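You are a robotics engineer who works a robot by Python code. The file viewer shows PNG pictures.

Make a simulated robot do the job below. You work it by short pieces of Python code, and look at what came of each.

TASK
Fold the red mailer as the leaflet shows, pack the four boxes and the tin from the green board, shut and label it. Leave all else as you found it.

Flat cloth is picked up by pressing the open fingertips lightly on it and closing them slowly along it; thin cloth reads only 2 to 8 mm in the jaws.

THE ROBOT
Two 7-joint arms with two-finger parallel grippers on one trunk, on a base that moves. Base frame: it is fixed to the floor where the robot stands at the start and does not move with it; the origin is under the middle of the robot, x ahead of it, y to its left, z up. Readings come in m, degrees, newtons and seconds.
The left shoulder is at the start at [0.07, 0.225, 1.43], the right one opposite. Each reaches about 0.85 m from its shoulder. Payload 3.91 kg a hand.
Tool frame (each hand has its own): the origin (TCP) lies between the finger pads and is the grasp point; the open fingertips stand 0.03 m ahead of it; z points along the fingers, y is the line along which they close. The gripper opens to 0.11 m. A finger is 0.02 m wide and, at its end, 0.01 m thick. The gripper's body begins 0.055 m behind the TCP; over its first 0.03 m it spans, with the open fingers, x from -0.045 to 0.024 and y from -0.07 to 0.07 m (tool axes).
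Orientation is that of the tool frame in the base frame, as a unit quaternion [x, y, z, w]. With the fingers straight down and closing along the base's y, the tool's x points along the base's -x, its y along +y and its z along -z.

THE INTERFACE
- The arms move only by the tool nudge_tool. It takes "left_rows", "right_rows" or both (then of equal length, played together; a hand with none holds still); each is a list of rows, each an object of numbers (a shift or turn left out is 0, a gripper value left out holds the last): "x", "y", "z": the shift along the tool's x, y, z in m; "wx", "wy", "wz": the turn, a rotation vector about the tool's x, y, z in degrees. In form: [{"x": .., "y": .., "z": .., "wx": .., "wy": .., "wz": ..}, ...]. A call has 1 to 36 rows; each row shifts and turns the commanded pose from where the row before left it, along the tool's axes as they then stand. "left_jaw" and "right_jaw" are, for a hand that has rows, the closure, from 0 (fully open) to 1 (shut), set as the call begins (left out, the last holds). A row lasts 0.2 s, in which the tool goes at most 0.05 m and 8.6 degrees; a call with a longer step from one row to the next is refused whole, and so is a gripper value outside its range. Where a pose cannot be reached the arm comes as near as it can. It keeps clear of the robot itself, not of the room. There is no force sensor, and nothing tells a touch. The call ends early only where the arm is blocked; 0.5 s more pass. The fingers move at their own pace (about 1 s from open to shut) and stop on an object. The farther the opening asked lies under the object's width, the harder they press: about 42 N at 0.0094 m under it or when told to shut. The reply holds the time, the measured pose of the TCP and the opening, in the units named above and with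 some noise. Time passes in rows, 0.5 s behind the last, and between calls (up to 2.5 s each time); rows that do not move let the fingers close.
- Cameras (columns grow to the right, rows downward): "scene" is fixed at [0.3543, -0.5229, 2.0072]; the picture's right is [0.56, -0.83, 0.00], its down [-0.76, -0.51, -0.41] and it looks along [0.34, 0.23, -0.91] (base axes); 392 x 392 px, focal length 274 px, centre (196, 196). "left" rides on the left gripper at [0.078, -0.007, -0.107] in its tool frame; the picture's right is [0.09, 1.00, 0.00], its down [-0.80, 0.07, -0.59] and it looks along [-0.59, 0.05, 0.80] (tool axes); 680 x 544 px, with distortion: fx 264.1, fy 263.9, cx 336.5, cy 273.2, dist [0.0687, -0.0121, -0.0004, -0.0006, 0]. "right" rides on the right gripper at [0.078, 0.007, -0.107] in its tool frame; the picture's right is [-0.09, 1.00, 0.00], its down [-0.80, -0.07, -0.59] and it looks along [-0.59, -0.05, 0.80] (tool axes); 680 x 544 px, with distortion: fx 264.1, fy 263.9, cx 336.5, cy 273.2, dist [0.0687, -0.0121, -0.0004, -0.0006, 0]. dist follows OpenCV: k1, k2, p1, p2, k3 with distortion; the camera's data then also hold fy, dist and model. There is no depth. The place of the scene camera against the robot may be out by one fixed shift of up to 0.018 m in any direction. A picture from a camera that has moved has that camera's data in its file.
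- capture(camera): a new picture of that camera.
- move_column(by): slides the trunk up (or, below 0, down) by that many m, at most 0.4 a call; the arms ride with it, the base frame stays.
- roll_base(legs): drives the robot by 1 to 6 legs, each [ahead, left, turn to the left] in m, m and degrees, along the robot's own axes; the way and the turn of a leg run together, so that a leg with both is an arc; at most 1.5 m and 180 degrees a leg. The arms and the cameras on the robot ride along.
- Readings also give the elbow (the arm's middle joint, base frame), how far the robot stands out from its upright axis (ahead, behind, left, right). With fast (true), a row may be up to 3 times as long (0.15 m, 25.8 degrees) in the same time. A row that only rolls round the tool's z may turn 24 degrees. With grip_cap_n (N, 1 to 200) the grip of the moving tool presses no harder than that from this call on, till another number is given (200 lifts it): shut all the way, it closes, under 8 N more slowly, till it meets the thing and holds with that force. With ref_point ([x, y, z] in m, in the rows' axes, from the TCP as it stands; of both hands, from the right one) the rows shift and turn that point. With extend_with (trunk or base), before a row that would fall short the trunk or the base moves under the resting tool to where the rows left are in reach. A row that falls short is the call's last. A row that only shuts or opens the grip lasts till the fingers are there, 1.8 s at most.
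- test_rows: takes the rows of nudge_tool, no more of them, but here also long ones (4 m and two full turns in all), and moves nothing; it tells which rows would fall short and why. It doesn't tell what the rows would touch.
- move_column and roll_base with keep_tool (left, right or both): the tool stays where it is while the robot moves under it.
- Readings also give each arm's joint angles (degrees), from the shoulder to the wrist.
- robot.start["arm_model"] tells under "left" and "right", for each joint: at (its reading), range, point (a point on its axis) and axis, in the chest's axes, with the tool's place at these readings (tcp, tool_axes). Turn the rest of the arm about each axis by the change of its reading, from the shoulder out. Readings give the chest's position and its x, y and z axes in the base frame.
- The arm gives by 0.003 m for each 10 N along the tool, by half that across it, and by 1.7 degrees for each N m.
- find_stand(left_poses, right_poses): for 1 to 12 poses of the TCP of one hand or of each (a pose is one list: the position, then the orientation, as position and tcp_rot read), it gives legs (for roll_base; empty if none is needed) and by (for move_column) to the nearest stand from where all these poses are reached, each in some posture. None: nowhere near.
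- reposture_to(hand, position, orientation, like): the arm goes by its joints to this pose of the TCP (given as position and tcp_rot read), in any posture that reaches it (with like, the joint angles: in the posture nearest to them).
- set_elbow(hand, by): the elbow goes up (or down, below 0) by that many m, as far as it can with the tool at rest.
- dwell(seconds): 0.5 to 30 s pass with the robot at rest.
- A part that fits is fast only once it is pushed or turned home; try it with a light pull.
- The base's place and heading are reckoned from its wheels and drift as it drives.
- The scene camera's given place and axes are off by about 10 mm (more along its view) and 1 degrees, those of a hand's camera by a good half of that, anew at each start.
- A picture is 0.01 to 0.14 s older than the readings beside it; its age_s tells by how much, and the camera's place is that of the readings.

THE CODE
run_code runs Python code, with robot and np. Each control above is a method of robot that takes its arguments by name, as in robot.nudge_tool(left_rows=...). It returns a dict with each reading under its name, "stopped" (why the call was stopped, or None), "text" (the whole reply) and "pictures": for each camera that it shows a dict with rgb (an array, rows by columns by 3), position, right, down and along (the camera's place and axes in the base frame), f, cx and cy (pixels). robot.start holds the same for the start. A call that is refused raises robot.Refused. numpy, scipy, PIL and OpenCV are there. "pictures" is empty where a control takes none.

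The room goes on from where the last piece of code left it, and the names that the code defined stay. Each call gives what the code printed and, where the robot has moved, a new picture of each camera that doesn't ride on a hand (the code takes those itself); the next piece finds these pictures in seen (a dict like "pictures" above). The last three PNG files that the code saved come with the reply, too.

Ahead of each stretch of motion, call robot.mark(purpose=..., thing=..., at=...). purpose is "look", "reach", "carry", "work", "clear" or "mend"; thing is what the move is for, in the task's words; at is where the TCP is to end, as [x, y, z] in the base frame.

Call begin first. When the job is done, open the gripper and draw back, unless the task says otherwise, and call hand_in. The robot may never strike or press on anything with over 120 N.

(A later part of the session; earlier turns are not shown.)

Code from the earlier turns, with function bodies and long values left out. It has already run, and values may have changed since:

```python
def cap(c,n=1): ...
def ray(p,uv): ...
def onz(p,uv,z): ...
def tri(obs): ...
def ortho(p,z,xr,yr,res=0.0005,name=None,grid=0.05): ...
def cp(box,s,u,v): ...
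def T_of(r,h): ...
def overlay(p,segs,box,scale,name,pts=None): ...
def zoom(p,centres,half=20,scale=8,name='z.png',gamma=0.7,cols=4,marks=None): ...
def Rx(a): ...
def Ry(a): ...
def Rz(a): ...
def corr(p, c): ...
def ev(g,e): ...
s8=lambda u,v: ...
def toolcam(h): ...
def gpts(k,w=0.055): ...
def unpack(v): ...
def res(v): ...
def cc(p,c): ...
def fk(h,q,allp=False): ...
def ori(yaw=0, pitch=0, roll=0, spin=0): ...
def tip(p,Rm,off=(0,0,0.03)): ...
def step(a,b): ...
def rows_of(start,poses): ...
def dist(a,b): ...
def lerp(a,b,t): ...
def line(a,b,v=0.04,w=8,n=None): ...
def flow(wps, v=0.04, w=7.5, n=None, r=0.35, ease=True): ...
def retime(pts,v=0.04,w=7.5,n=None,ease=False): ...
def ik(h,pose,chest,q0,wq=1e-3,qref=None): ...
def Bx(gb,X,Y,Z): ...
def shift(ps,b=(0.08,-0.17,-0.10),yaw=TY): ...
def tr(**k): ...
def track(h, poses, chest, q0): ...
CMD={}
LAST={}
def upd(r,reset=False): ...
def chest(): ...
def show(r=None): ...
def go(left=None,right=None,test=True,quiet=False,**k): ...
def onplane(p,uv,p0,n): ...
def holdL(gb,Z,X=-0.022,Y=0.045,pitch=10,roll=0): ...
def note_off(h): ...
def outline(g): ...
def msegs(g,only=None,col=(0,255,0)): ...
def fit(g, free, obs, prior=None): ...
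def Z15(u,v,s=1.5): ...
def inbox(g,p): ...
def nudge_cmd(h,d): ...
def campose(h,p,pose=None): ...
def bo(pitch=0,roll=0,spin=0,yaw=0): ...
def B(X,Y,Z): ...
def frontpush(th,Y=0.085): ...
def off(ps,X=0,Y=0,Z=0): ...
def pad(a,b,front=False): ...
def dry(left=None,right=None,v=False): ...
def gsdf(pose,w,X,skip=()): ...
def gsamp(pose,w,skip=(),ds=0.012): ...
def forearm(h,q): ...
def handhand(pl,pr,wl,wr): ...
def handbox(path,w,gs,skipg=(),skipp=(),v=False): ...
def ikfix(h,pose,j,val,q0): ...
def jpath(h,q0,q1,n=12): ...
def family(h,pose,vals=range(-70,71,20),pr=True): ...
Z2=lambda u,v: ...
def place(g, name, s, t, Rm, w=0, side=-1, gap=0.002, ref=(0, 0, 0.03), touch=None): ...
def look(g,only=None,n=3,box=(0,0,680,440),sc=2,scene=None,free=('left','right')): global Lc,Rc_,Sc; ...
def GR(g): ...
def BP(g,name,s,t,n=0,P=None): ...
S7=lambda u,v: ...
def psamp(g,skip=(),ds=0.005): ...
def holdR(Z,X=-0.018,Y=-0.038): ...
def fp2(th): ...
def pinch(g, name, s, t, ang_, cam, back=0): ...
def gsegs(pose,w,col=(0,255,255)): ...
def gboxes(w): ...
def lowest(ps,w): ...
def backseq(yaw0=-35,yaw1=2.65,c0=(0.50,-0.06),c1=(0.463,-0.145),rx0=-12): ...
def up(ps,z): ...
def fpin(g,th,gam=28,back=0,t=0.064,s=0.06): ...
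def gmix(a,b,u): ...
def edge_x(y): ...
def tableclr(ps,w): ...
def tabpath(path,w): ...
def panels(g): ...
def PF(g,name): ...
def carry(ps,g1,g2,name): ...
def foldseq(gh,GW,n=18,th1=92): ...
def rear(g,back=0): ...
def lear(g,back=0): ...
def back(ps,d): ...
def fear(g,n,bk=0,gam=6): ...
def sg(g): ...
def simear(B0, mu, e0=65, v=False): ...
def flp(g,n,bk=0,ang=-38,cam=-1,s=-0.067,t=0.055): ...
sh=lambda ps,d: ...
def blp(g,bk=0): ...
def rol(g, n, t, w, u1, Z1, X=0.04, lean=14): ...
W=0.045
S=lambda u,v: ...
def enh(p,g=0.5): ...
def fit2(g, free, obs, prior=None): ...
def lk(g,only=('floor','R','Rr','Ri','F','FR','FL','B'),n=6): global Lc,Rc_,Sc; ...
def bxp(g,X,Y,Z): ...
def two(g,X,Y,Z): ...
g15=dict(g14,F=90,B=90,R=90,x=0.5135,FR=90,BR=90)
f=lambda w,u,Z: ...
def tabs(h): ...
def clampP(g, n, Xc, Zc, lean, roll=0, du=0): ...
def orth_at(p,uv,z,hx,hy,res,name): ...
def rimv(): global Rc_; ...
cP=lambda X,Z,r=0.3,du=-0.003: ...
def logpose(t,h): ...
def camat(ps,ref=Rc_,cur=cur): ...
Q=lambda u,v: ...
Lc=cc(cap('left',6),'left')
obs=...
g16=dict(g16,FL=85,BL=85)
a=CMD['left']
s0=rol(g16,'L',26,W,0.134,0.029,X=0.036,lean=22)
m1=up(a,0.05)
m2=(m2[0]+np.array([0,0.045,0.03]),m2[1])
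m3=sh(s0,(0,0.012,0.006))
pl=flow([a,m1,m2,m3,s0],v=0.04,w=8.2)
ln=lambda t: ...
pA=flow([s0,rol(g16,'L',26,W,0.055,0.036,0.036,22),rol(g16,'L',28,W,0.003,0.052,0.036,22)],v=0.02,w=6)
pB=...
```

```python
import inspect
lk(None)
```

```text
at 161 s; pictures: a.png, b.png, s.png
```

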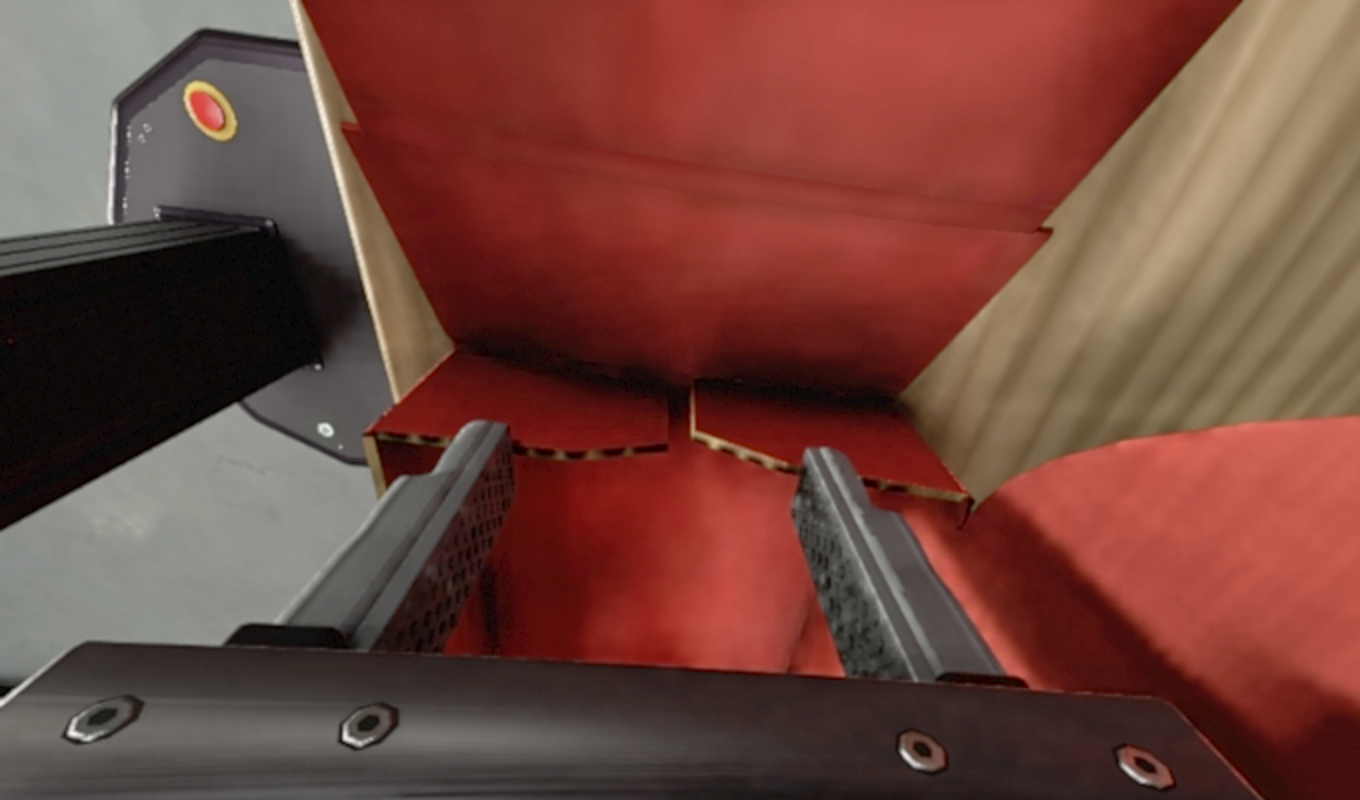

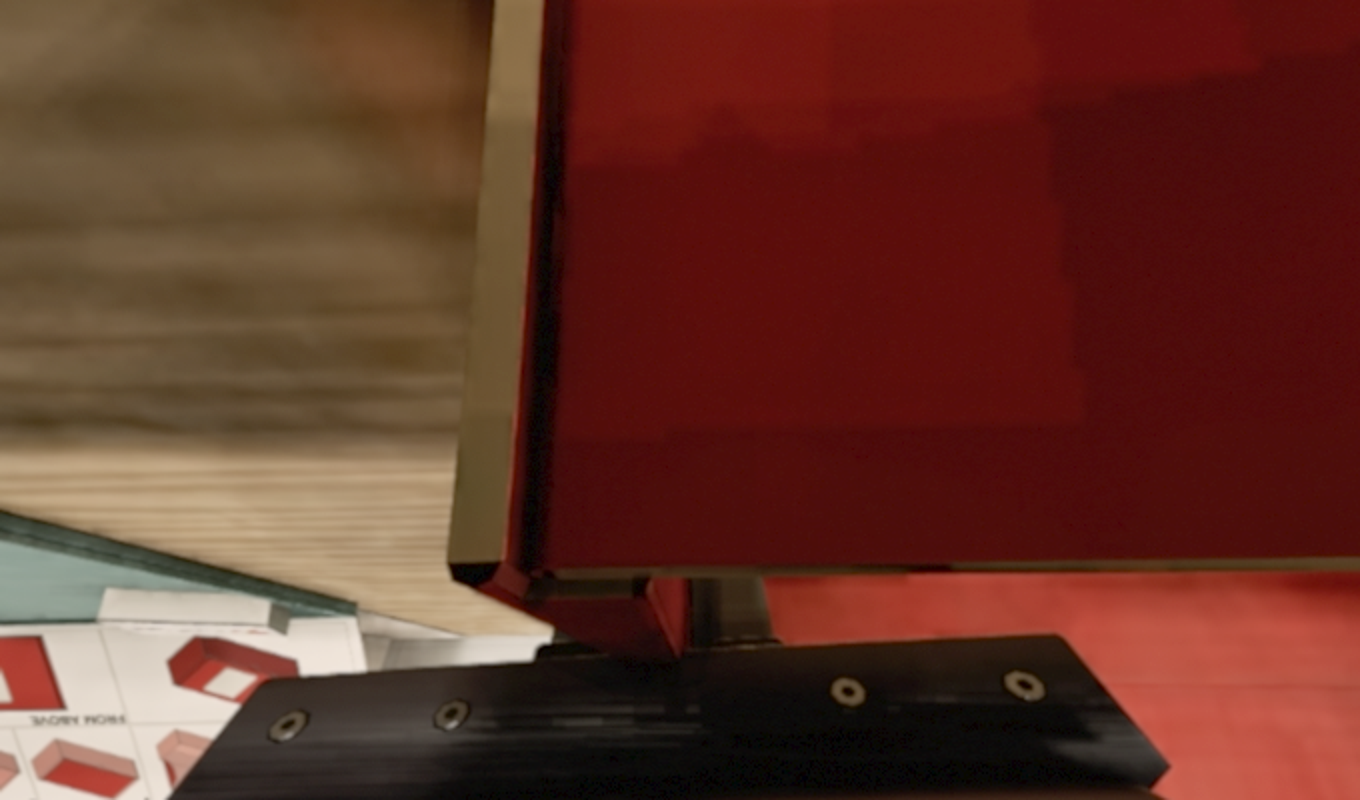

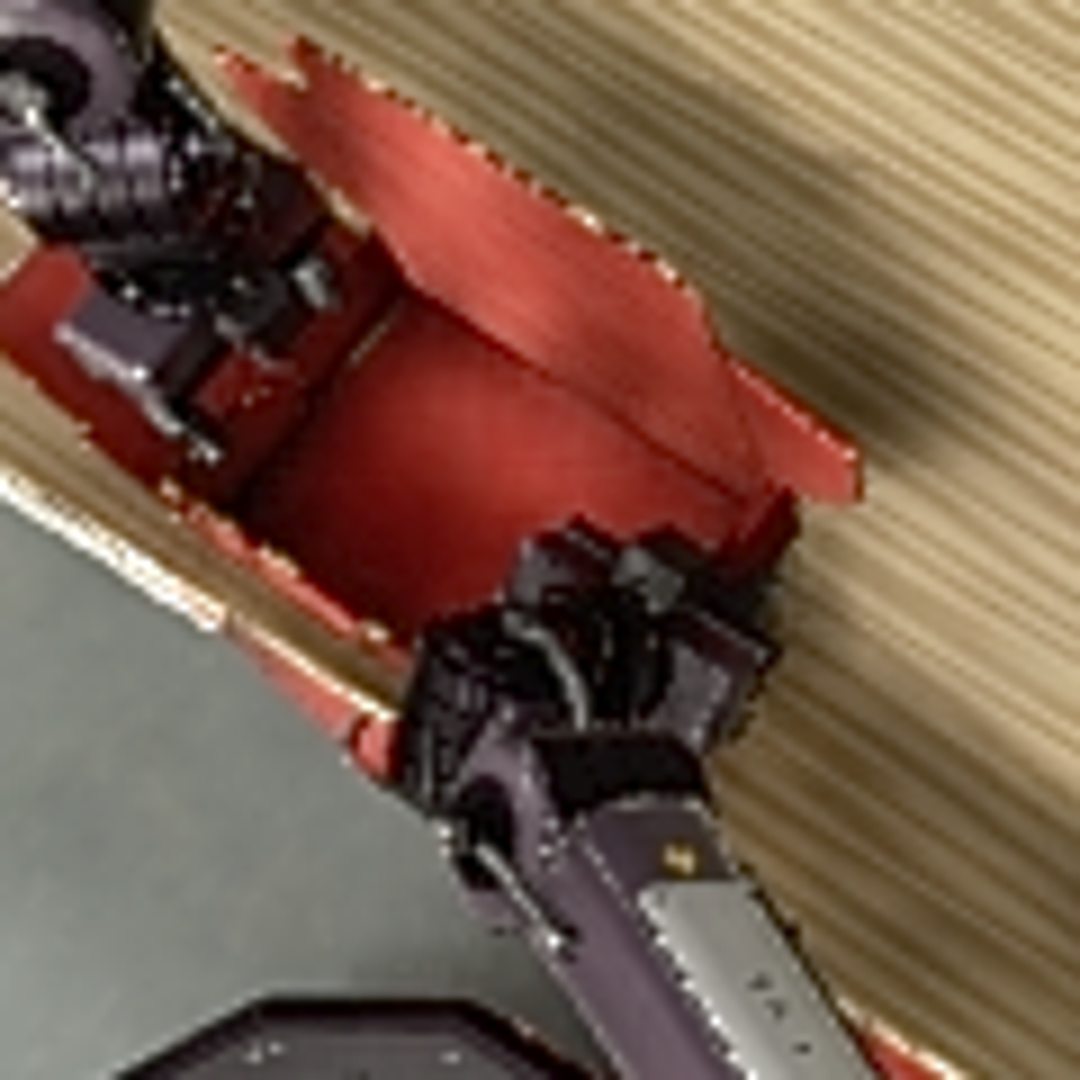

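```python
def pp(ps,g=None):
    g=g or g16
    M=GR(g).T@ps[1]; t=inbox(g,ps[0]+0.03*ps[1][:,2])
    return 'tcp %s tip %s z %s x %s y %s'%(inbox(g,ps[0]).round(3),t.round(3),M[:,2].round(2),M[:,0].round(2),M[:,1].round(2))
print('CMD',pp(CMD['left'])); print('meas',pp(T_of(LAST,'left')))
for nm,P in (('pl',pl),('pA',pA),('pB',pB)):
    print(nm)
    for p in P: print('  ',pp(p))
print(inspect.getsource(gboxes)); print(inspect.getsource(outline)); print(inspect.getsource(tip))
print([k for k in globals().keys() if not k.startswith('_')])
```

```text
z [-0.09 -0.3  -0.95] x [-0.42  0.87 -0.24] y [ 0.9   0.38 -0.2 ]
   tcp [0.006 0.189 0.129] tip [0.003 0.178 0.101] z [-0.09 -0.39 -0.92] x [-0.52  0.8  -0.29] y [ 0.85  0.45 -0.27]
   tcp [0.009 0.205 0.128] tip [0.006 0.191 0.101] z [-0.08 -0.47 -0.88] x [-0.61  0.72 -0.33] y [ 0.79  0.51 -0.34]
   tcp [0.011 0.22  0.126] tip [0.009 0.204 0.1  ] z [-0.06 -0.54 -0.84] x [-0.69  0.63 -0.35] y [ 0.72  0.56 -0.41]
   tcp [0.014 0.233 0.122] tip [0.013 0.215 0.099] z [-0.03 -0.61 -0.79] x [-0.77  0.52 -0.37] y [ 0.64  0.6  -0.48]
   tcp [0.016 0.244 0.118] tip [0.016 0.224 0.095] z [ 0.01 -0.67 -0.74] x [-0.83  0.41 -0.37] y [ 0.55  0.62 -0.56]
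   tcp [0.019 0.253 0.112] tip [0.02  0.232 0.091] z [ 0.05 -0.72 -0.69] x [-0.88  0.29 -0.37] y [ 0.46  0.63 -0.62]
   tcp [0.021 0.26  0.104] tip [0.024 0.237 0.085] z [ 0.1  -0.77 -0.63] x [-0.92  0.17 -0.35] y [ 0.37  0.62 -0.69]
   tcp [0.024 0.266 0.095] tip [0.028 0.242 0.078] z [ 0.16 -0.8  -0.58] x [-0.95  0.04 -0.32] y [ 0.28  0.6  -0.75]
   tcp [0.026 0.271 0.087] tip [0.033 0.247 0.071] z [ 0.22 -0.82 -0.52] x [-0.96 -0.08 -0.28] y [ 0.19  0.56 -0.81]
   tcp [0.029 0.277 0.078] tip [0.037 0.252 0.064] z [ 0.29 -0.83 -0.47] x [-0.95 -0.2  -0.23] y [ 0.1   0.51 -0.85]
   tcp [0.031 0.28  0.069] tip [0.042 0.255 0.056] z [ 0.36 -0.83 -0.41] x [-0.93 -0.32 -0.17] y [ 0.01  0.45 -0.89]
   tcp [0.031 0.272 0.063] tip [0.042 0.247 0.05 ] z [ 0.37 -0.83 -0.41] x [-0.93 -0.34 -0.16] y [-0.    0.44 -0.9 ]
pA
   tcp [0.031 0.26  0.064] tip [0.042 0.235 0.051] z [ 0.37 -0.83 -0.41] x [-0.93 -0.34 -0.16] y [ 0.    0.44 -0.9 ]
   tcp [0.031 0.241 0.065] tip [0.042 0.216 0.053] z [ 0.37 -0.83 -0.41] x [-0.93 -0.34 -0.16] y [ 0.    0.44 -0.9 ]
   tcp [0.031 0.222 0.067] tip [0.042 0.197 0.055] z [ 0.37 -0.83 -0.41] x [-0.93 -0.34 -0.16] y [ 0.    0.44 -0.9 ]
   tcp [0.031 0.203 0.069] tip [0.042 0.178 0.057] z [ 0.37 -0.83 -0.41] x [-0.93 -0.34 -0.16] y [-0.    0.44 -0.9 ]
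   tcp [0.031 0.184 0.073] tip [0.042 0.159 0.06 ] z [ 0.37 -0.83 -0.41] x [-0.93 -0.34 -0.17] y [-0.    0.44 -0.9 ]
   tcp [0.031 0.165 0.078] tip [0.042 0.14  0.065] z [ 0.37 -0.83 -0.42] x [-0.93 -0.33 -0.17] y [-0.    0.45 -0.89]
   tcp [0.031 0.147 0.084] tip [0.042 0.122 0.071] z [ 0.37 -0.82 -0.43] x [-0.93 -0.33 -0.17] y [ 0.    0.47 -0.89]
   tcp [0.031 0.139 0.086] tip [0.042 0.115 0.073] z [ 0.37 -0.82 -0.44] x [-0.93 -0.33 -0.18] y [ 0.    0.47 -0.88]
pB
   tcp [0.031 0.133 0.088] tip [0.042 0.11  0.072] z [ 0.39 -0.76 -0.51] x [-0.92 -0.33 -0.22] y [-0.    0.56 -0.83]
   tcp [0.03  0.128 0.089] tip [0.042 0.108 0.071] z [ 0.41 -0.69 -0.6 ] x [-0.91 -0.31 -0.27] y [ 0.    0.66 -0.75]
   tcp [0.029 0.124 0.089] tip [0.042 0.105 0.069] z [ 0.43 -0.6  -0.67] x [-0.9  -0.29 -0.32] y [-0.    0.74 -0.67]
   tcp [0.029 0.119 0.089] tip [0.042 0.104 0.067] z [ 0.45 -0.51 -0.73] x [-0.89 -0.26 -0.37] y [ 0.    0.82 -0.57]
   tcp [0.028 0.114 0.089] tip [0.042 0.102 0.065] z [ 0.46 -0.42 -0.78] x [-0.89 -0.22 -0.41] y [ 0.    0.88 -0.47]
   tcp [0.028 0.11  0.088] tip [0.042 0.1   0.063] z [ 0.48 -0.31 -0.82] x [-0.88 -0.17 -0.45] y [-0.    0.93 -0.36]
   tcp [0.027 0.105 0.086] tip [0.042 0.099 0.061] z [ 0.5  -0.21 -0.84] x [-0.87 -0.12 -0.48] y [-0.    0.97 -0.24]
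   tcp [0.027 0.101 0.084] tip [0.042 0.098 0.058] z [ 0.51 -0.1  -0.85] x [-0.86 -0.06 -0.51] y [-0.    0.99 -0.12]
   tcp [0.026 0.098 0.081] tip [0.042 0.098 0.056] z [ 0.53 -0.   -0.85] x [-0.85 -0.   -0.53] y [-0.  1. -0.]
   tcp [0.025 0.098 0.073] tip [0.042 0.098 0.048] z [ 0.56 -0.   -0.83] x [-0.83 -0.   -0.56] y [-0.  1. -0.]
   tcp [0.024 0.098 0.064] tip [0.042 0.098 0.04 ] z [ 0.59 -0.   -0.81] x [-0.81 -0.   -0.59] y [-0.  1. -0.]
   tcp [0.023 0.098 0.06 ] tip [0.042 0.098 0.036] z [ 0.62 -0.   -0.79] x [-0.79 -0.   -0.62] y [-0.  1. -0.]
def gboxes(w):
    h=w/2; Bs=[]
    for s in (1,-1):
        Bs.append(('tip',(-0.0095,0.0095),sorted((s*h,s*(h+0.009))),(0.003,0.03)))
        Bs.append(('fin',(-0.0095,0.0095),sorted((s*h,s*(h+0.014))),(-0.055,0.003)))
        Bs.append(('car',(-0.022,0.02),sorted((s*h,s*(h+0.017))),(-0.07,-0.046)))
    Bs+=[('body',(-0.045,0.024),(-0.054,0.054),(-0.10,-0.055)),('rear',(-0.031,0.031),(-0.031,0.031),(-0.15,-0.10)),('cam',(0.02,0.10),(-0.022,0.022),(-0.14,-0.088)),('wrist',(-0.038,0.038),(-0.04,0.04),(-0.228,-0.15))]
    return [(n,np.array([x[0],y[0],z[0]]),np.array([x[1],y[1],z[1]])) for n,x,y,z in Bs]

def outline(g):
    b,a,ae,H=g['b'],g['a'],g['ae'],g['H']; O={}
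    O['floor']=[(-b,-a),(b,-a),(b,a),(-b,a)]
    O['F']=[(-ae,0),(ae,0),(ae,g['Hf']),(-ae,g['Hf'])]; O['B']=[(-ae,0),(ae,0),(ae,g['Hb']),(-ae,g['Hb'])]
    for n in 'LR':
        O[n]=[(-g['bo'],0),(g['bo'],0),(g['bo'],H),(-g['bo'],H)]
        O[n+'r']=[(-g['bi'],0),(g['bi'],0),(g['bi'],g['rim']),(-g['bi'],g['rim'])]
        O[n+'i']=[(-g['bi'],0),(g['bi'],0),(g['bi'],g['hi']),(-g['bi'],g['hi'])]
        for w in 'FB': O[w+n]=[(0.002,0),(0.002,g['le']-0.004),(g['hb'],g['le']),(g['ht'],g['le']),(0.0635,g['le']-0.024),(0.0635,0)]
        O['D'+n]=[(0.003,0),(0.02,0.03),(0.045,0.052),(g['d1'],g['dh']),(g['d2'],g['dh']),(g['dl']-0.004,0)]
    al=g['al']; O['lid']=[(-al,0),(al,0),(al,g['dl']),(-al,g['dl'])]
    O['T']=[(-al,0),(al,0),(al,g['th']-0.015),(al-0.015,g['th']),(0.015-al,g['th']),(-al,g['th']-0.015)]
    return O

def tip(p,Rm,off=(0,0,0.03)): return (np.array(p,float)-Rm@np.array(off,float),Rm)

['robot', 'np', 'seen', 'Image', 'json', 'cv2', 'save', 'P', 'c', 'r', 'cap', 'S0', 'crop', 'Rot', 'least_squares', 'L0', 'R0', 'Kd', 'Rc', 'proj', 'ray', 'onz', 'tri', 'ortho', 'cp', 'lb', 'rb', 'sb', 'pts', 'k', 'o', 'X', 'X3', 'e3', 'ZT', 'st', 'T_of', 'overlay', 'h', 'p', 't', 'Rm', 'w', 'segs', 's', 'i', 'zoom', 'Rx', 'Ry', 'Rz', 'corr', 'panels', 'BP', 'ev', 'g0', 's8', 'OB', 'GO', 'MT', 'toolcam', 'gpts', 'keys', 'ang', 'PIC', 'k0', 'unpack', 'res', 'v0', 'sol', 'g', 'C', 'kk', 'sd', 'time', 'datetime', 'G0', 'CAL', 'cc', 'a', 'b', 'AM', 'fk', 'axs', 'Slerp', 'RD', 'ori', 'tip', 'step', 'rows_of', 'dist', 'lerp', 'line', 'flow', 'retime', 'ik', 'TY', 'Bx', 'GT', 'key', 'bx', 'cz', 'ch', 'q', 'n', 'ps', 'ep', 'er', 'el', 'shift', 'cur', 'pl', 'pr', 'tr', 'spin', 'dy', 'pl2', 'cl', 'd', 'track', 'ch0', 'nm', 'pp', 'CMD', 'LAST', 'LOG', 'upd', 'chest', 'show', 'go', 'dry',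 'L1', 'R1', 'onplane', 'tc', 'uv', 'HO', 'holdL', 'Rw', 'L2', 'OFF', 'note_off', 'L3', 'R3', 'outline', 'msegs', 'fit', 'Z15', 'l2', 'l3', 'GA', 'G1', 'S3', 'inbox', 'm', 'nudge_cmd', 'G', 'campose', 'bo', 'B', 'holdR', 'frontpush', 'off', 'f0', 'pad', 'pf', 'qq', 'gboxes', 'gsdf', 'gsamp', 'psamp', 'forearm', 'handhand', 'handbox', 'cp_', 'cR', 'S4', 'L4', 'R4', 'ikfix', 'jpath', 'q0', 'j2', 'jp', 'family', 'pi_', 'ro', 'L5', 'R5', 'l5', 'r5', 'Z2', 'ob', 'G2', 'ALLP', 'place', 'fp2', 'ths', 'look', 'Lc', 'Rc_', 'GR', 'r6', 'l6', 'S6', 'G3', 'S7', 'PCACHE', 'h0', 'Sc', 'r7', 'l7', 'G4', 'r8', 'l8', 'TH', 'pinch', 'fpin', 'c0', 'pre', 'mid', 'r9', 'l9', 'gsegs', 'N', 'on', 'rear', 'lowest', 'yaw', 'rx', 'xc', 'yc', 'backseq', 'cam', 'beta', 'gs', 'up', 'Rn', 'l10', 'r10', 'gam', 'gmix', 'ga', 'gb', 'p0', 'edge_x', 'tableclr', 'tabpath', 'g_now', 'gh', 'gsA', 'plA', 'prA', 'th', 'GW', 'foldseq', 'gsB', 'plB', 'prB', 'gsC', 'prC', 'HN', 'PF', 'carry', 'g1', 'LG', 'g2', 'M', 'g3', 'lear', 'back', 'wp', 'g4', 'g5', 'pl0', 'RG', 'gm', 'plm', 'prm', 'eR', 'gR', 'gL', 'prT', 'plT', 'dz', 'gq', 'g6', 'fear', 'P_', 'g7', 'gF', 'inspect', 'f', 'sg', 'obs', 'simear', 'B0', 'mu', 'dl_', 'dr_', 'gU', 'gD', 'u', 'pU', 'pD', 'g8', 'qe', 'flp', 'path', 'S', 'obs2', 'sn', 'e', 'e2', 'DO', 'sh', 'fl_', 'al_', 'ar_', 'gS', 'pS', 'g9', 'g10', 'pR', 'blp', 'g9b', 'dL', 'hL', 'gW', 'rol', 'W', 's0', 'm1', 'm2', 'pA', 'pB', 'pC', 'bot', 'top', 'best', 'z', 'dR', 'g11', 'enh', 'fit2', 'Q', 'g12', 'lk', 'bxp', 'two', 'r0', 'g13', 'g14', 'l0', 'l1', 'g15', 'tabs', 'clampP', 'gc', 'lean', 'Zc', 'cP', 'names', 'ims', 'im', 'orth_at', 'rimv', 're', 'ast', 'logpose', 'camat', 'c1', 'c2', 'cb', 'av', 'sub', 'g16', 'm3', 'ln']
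at 161 s; pictures: none, as the robot has not moved
```

```python
g=g16
W=0.045
s0=rol(g,'L',26,W,0.140,0.026,X=.036,lean=22)
c0=CMD['left']
def tipof(ps): return ps[0]+0.03*ps[1][:,2]
print(pp(c0)); print(pp(s0))
def wpt(X,Y,Z,u): return tip(bxp(g,X,Y,Z),lerp(c0,s0,u)[1])
t0=inbox(g,tipof(c0)); t1=inbox(g,tipof(s0))
wps=[c0,wpt(t0[0]-0.004,t0[1]+0.004,0.092,0.0),wpt(-0.012,0.185,0.118,0.28),wpt(0.010,0.262,0.112,0.68),wpt(0.038,0.268,0.062,0.97),s0]
pl=flow(wps,v=0.035,w=7.5)
for p in pl: print('  ',pp(p))
gg=dict(g,FL=80,BL=80)
handbox(pl[:4],0.073,gg,v=True); handbox(pl[4:],0.05,gg,v=True)
dry(pl,None)
```

```text
tcp [-0.006  0.114  0.085] tip [-0.006  0.114  0.054] z [ 0.  0. -1.] x [-0.03  1.    0.  ] y [1.   0.03 0.  ]
tcp [0.031 0.278 0.06 ] tip [0.042 0.253 0.047] z [ 0.37 -0.83 -0.41] x [-0.93 -0.34 -0.16] y [ 0.    0.44 -0.9 ]
   tcp [-0.008  0.116  0.105] tip [-0.008  0.116  0.075] z [ 0.  0. -1.] x [-0.03  1.    0.  ] y [1.   0.03 0.  ]
   tcp [-0.01   0.131  0.125] tip [-0.011  0.129  0.095] z [-0.03 -0.06 -1.  ] x [-0.11  0.99 -0.05] y [ 0.99  0.1  -0.03]
   tcp [-0.01   0.148  0.131] tip [-0.011  0.144  0.102] z [-0.05 -0.13 -0.99] x [-0.2   0.97 -0.12] y [ 0.98  0.2  -0.08]
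   tcp [-0.01   0.165  0.137] tip [-0.012  0.159  0.108] z [-0.07 -0.21 -0.98] x [-0.3   0.94 -0.18] y [ 0.95  0.28 -0.13]
   tcp [-0.009  0.182  0.141] tip [-0.012  0.174  0.112] z [-0.08 -0.29 -0.95] x [-0.4   0.89 -0.23] y [ 0.91  0.36 -0.19]
   tcp [-0.008  0.198  0.143] tip [-0.01   0.187  0.115] z [-0.09 -0.36 -0.93] x [-0.49  0.83 -0.28] y [ 0.87  0.43 -0.25]
   tcp [-0.006  0.213  0.143] tip [-0.008  0.2    0.116] z [-0.08 -0.44 -0.9 ] x [-0.58  0.75 -0.32] y [ 0.81  0.49 -0.31]
   tcp [-0.003  0.227  0.141] tip [-0.005  0.212  0.115] z [-0.07 -0.51 -0.86] x [-0.66  0.67 -0.34] y [ 0.75  0.54 -0.38]
   tcp [-0.001  0.241  0.139] tip [-0.002  0.223  0.114] z [-0.05 -0.57 -0.82] x [-0.73  0.57 -0.36] y [ 0.68  0.58 -0.45]
   tcp [0.002 0.254 0.137] tip [0.002 0.235 0.114] z [-0.02 -0.64 -0.77] x [-0.8   0.47 -0.37] y [ 0.6   0.61 -0.51]
   tcp [0.005 0.267 0.133] tip [0.006 0.246 0.112] z [ 0.02 -0.69 -0.72] x [-0.85  0.37 -0.37] y [ 0.52  0.63 -0.58]
   tcp [0.008 0.277 0.128] tip [0.01  0.255 0.108] z [ 0.06 -0.74 -0.67] x [-0.9   0.25 -0.36] y [ 0.44  0.63 -0.64]
   tcp [0.012 0.284 0.12 ] tip [0.015 0.261 0.102] z [ 0.11 -0.77 -0.62] x [-0.93  0.14 -0.34] y [ 0.35  0.62 -0.7 ]
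   tcp [0.016 0.288 0.109] tip [0.021 0.264 0.092] z [ 0.17 -0.8  -0.57] x [-0.95  0.03 -0.32] y [ 0.27  0.59 -0.76]
   tcp [0.02  0.29  0.097] tip [0.027 0.265 0.081] z [ 0.23 -0.82 -0.52] x [-0.96 -0.09 -0.28] y [ 0.18  0.56 -0.81]
   tcp [0.024 0.291 0.084] tip [0.033 0.266 0.07 ] z [ 0.29 -0.83 -0.47] x [-0.95 -0.2  -0.23] y [ 0.1   0.51 -0.85]
   tcp [0.029 0.287 0.069] tip [0.04  0.262 0.056] z [ 0.36 -0.83 -0.42] x [-0.93 -0.31 -0.18] y [ 0.02  0.46 -0.89]
   tcp [0.031 0.278 0.06 ] tip [0.042 0.253 0.047] z [ 0.37 -0.83 -0.41] x [-0.93 -0.34 -0.16] y [-0.    0.44 -0.9 ]
   (0.013, 0, 'tip', 'BL', 0.105, 'fin')
   (0.025, 1, 'body', 'T', 0.123, 'fin')
   (0.02, 2, 'body', 'DL', 0.126, 'fin')
   (0.017, 3, 'body', 'DL', 0.129, 'fin')
box (0.013, 0, 'tip', 'BL') table (0.105, 0, 'fin')
   (0.018, 0, 'body', 'DL', 0.132, 'fin')
   (0.03, 1, 'tip', 'Li', 0.131, 'fin')
   (0.021, 2, 'tip', 'Li', 0.128, 'fin')
   (0.017, 3, 'tip', 'Li', 0.123, 'fin')
   (0.021, 4, 'tip', 'Li', 0.119, 'fin')
   (0.026, 5, 'tip', 'Li', 0.114, 'fin')
   (0.033, 6, 'tip', 'Li', 0.108, 'fin')
   (0.04, 7, 'tip', 'Li', 0.101, 'fin')
   (0.037, 8, 'tip', 'Li', 0.091, 'fin')
   (0.031, 9, 'tip', 'Li', 0.078, 'fin')
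   (0.025, 10, 'tip', 'Li', 0.064, 'fin')
   (0.021, 11, 'tip', 'Li', 0.051, 'fin')
   (0.013, 12, 'tip', 'Li', 0.034, 'fin')
   (0.007, 13, 'tip', 'Li', 0.025, 'fin')
box (0.007, 13, 'tip', 'Li') table (0.025, 13, 'fin')
every row is in reach
left 18 end [ 30.  48. -61.  48. -40.  53.  91.   0.] min [ 30.  35. -97.  48. -71. -19.  52.   0.] max [ 67.  61. -61.  93. -40.  54.  91.   0.]
at 161 s; pictures: scene
```

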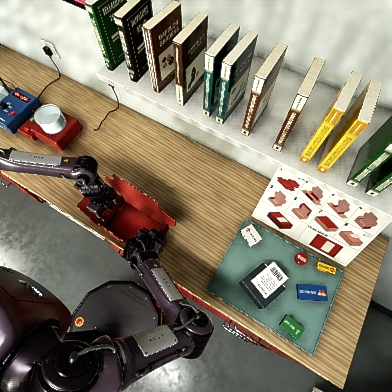

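```python
hold=cP(0.042,0.009,0.3,-0.002)
pr=line(CMD['right'],hold,n=3)
robot.mark(purpose='reach',thing='red mailer: left side wall',at=[round(float(v),3) for v in s0[0]])
r=go(pl,pr,left_jaw=0.59,right_jaw=1.0)
lk(g16,only=('floor','L','Lr','Li','FL','BL','F','B'))
```

```text
EXTRA ["left joints allow a turn about the tool's z of: [360.0, -120.0]", "right joints allow a turn about the tool's z of: [180.0, -340.0]"]
left pos [0.54 0.16 0.92] meas-cmd mm [-1.2  0.7 -2.1] deg [ 0.2  0.1 -0.1] w 0.0449 q [ 27  50 -58  52 -40  52  91]
right pos [ 0.541 -0.233  0.899] meas-cmd mm [1.1 0.9 1.8] deg [ 0.1  1.3 -0.1] w 0.009 q [ 40  34 -95  93   0 -60  96]
t 165.0 stopped None base [0.0785, -0.167, 2.9] chest [0.0844, -0.1646, 1.4297]
at 165 s; pictures: scene, a.png, b.png, s.png
```

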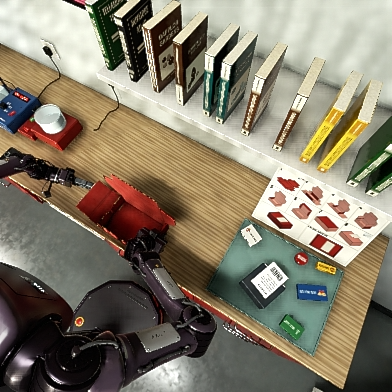

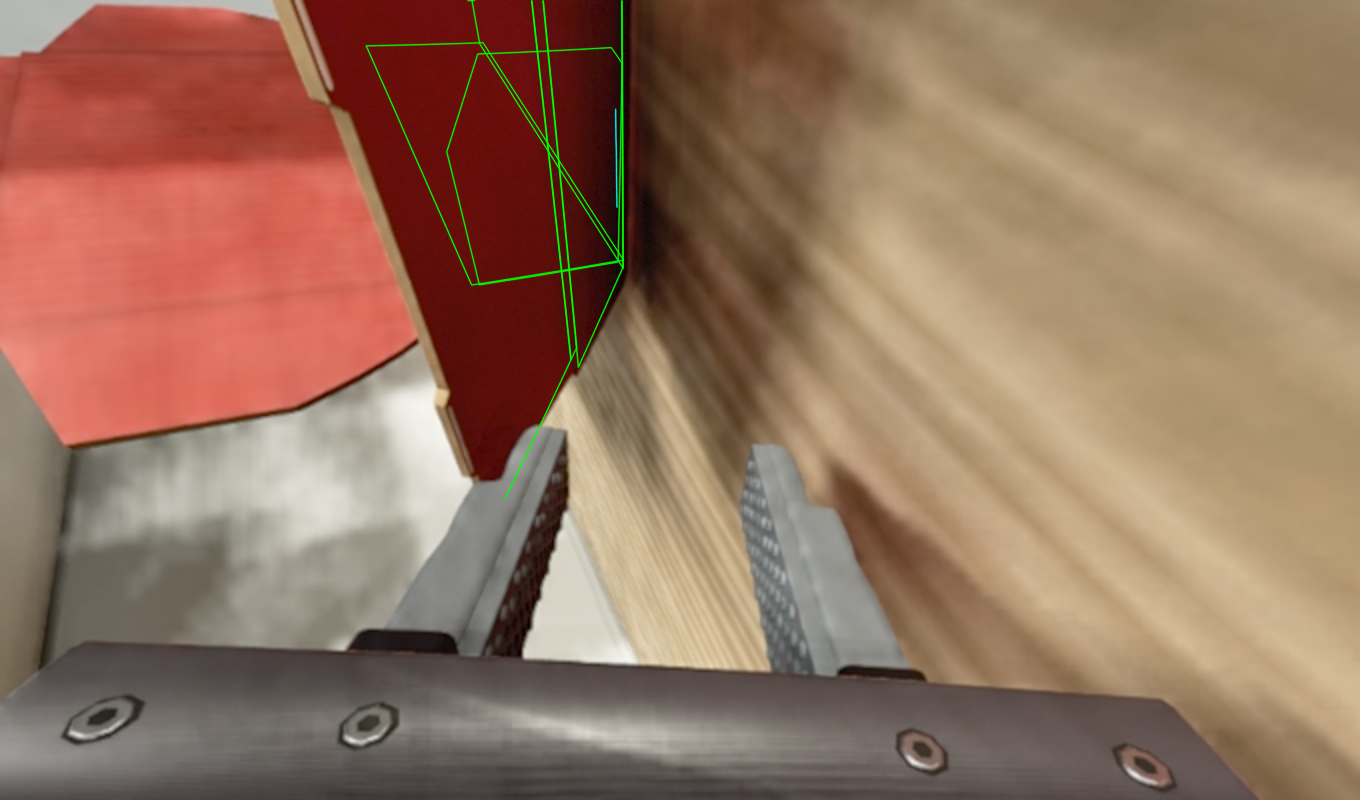

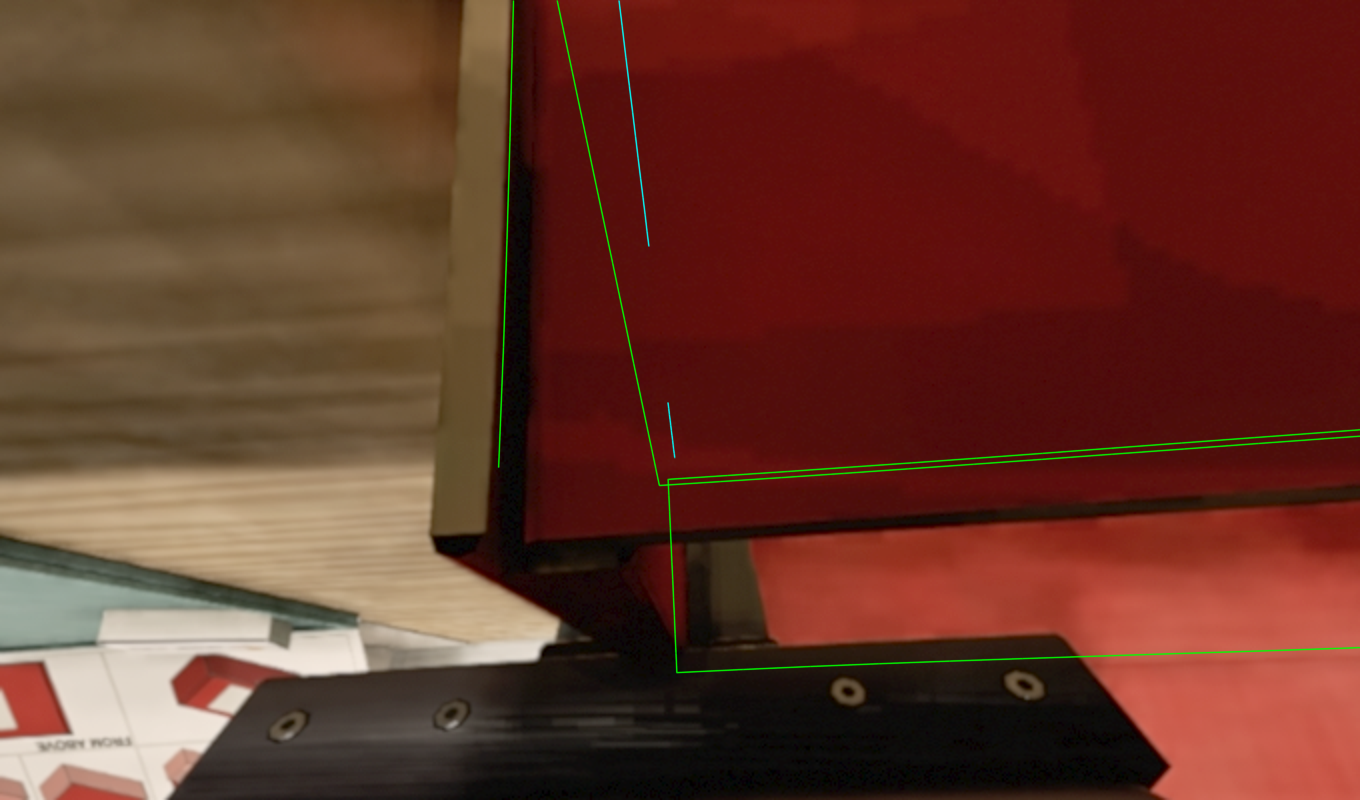

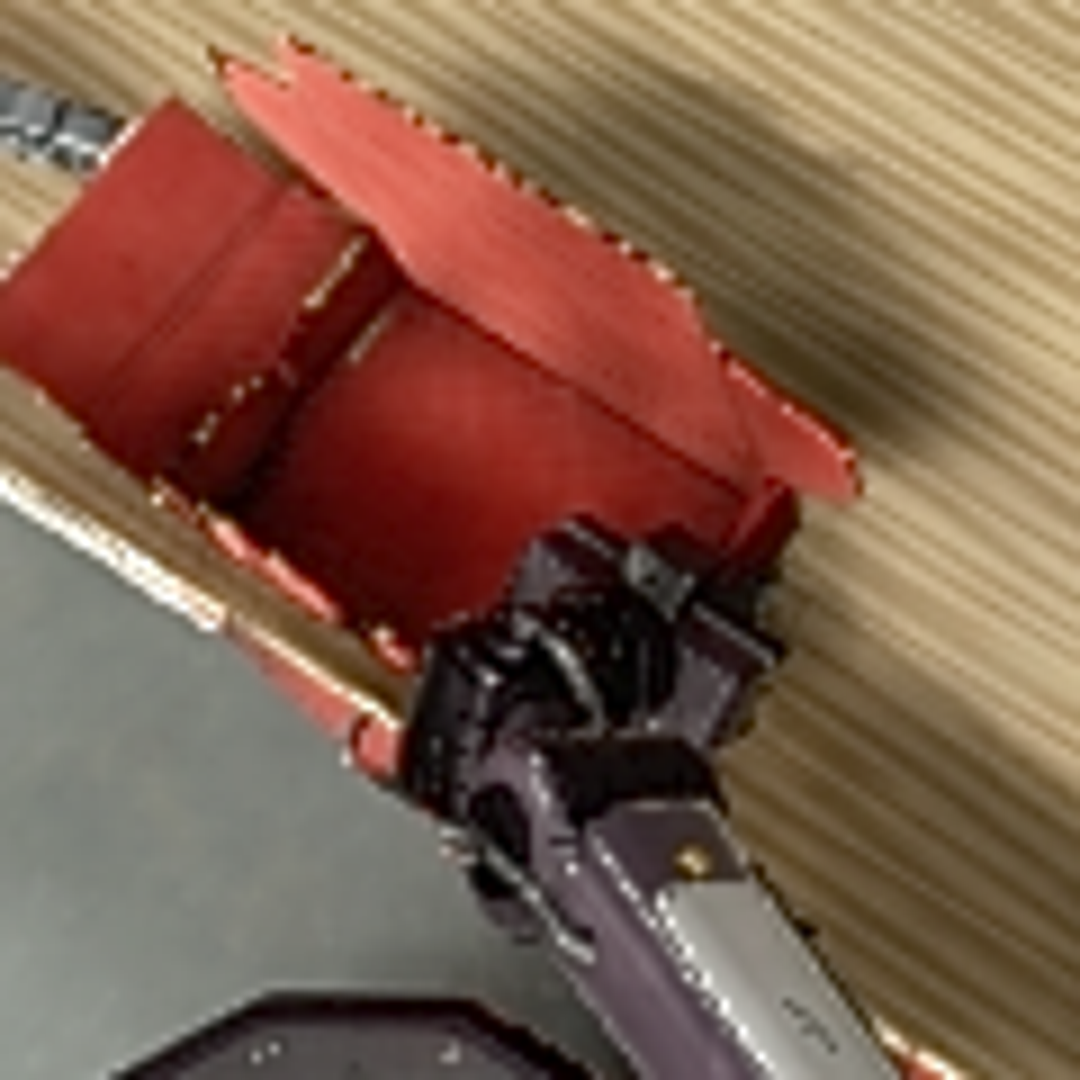

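```python
dLf=np.array([-0.001,0.0005,-0.002])
pAB=[sh(p,-dLf) for p in [lerp(s0,pA[0],0.55)]+pA[1:]+pB]
pAB[0]=sh(lerp(s0,pA[0],0.8),-dLf)
print([ (round(dist(a,b)[0],3),round(dist(a,b)[1],1)) for a,b in zip([CMD['left']]+pAB[:-1],pAB)])
gg=dict(g16,L=90,Lr=90,Li=60,FL=90,BL=90)
handbox(pAB,0.045,gg,skipp=('L','Lr','Li','FL','BL'))
handhand(pAB,None,0.045,0.009)
robot.mark(purpose='work',thing='red mailer: left side wall',at=[round(float(v),3) for v in pAB[-1][0]])
r=go(pAB,None)
lk(dict(g16,L=90,Lr=80,Li=50,FL=90,BL=90),only=('floor','L','Lr','Li','F','B'))
```

```text
[(np.float64(0.015), np.float64(0.0)), (np.float64(0.023), np.float64(0.0)), (np.float64(0.019), np.float64(0.0)), (np.float64(0.019), np.float64(0.1)), (np.float64(0.019), np.float64(0.3)), (np.float64(0.019), np.float64(0.6)), (np.float64(0.019), np.float64(0.7)), (np.float64(0.008), np.float64(0.3)), (np.float64(0.007), np.float64(6.1)), (np.float64(0.005), np.float64(7.1)), (np.float64(0.005), np.float64(7.1)), (np.float64(0.005), np.float64(7.1)), (np.float64(0.005), np.float64(7.1)), (np.float64(0.005), np.float64(7.1)), (np.float64(0.005), np.float64(7.1)), (np.float64(0.005), np.float64(7.1)), (np.float64(0.005), np.float64(7.1)), (np.float64(0.008), np.float64(2.0)), (np.float64(0.008), np.float64(2.0)), (np.float64(0.005), np.float64(2.0))]
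box (0.023, 7, 'body', 'DL') table (0.032, 0, 'fin')
hands (np.float64(0.104), 16, 'body', 'body')
EXTRA ["left joints allow a turn about the tool's z of: [330.0, -180.0]"]
left pos [ 0.536 -0.022  0.926] meas-cmd mm [-0.2 -1.2  0.8] deg [ 0.3 -0.1 -0.2] w 0.0453 q [ 29  43 -81 100   4 -55  78]
right pos [ 0.542 -0.234  0.9  ] meas-cmd mm [2.3 0.1 2.9] deg [ 0.1  1.7 -0.5] w 0.009 q [ 39  34 -94  93  -1 -60  96]
t 169.5 stopped None base [0.0785, -0.167, 2.9] chest [0.084, -0.1674, 1.4306]
at 169 s; pictures: scene, a.png, b.png, s.png
```

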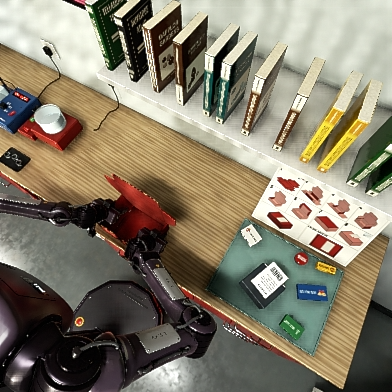

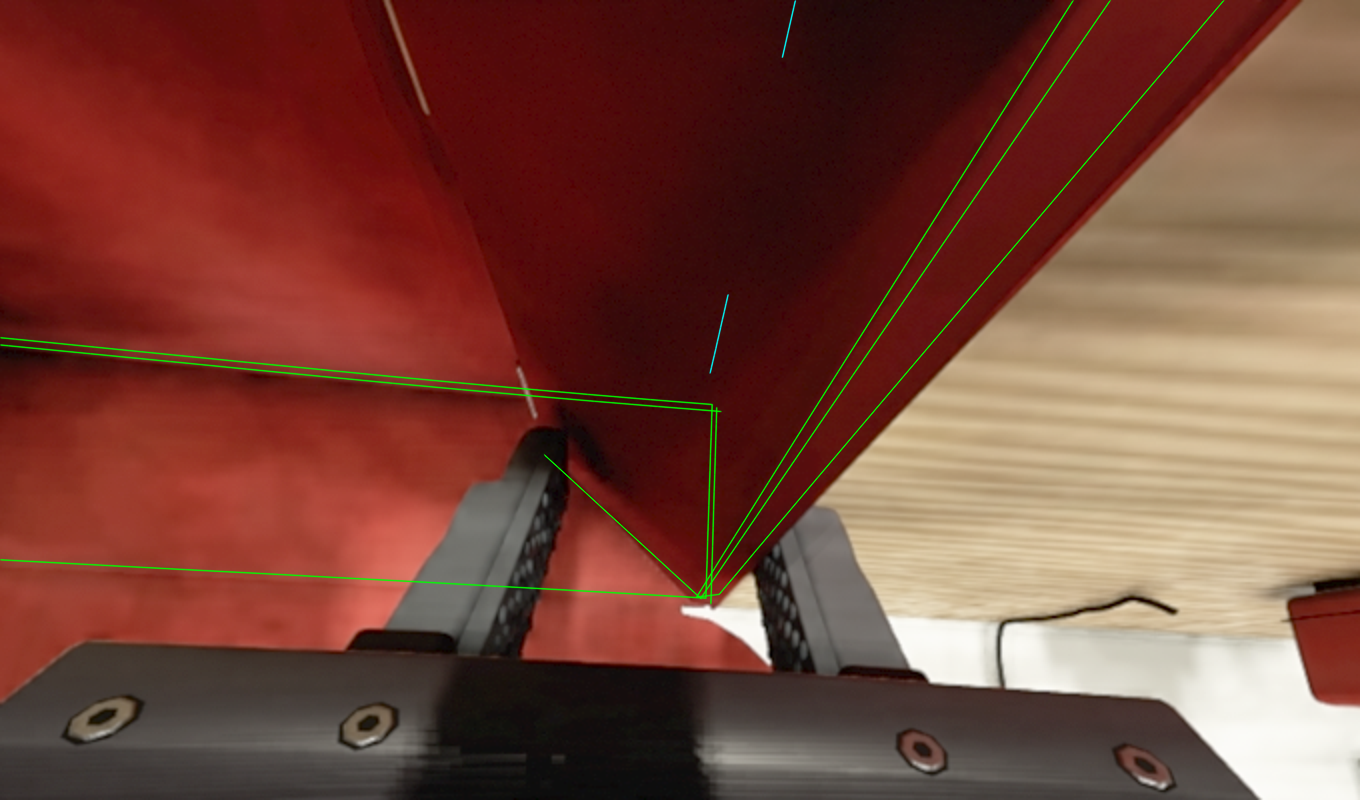

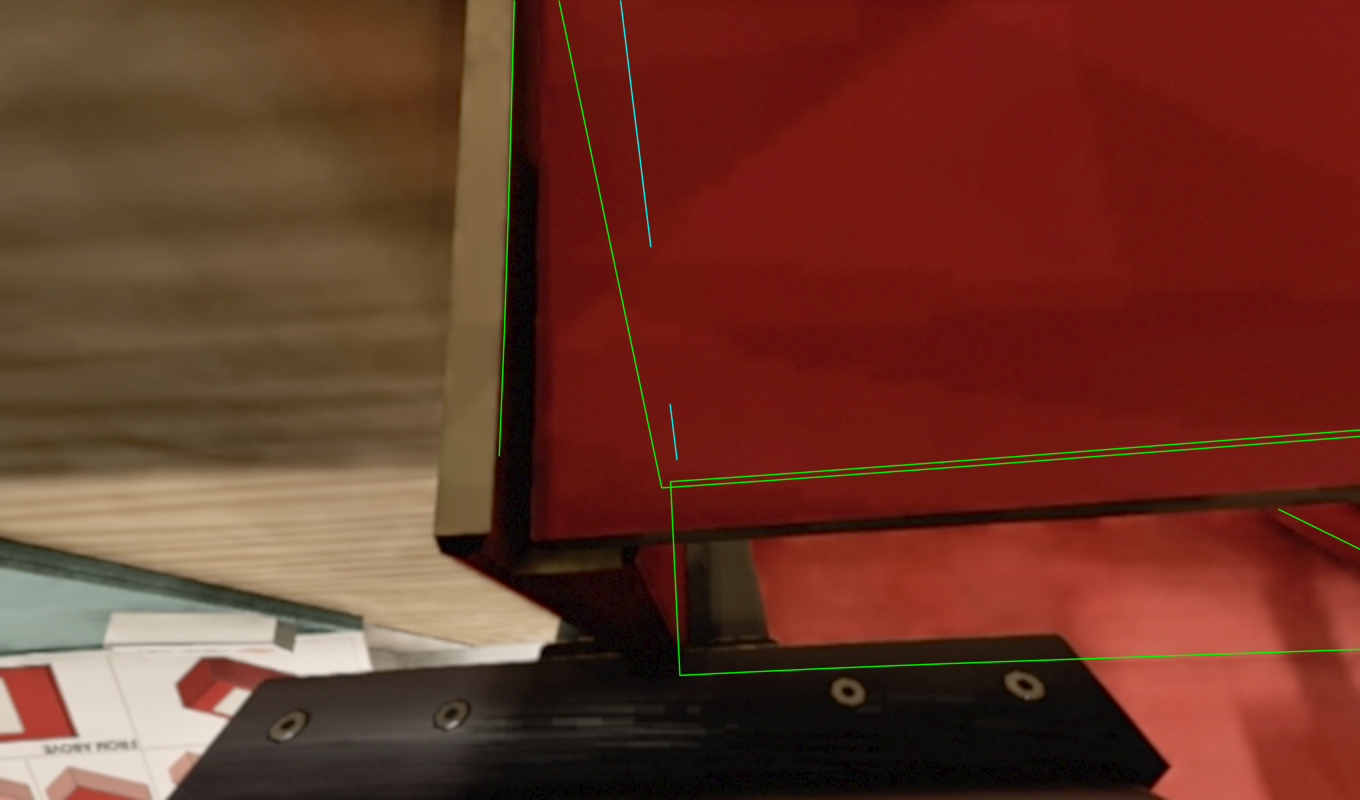

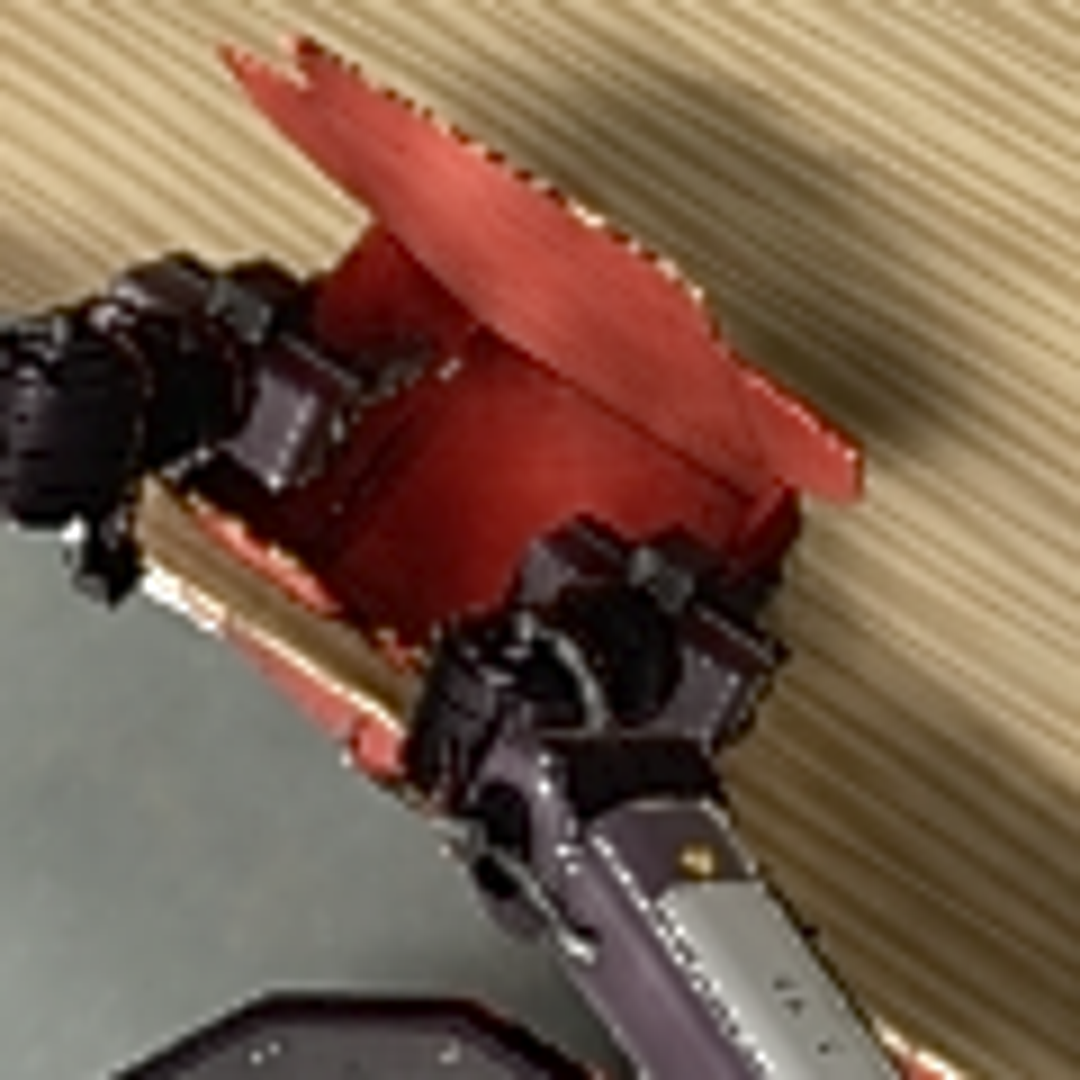

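```python
e=pB[-1]; print(pp(e))
p1=sh(clampP(g16,'L',0.042,0.022,38,0,-(0.026-0.0105)/2-0.001),-dLf)
print(pp(p1))
robot.mark(purpose='work',thing='red mailer: left inner wall',at=[round(float(v),3) for v in p1[0]])
r=go(line(CMD['left'],p1,n=3),None,left_jaw=1-0.026/0.11)
lk(dict(g16,L=90,Lr=80,Li=75,FL=90,BL=90),only=('floor','L','Lr','Li','F','B'))
```

```text
tcp [0.023 0.098 0.06 ] tip [0.042 0.098 0.036] z [ 0.62 -0.   -0.79] x [-0.79 -0.   -0.62] y [-0.  1. -0.]
tcp [0.025 0.106 0.048] tip [0.043 0.106 0.024] z [ 0.62 -0.   -0.79] x [-0.79  0.   -0.62] y [-0.  1.  0.]
EXTRA ["left joints allow a turn about the tool's z of: [320.0, -180.0]"]
left pos [ 0.538 -0.011  0.909] meas-cmd mm [ 0.7  1.7 -1.1] deg [-0.8 -0.2 -0.2] w 0.0221 q [ 30  44 -82  98   5 -51  79]
right pos [ 0.541 -0.234  0.9  ] meas-cmd mm [ 1.3 -0.7  2.6] deg [-0.   2.  -0.4] w 0.009 q [ 39  34 -94  93  -2 -60  96]
t 171.0 stopped None base [0.0785, -0.167, 2.9] chest [0.0839, -0.1669, 1.4303]
at 171 s; pictures: scene, a.png, b.png, s.png
```

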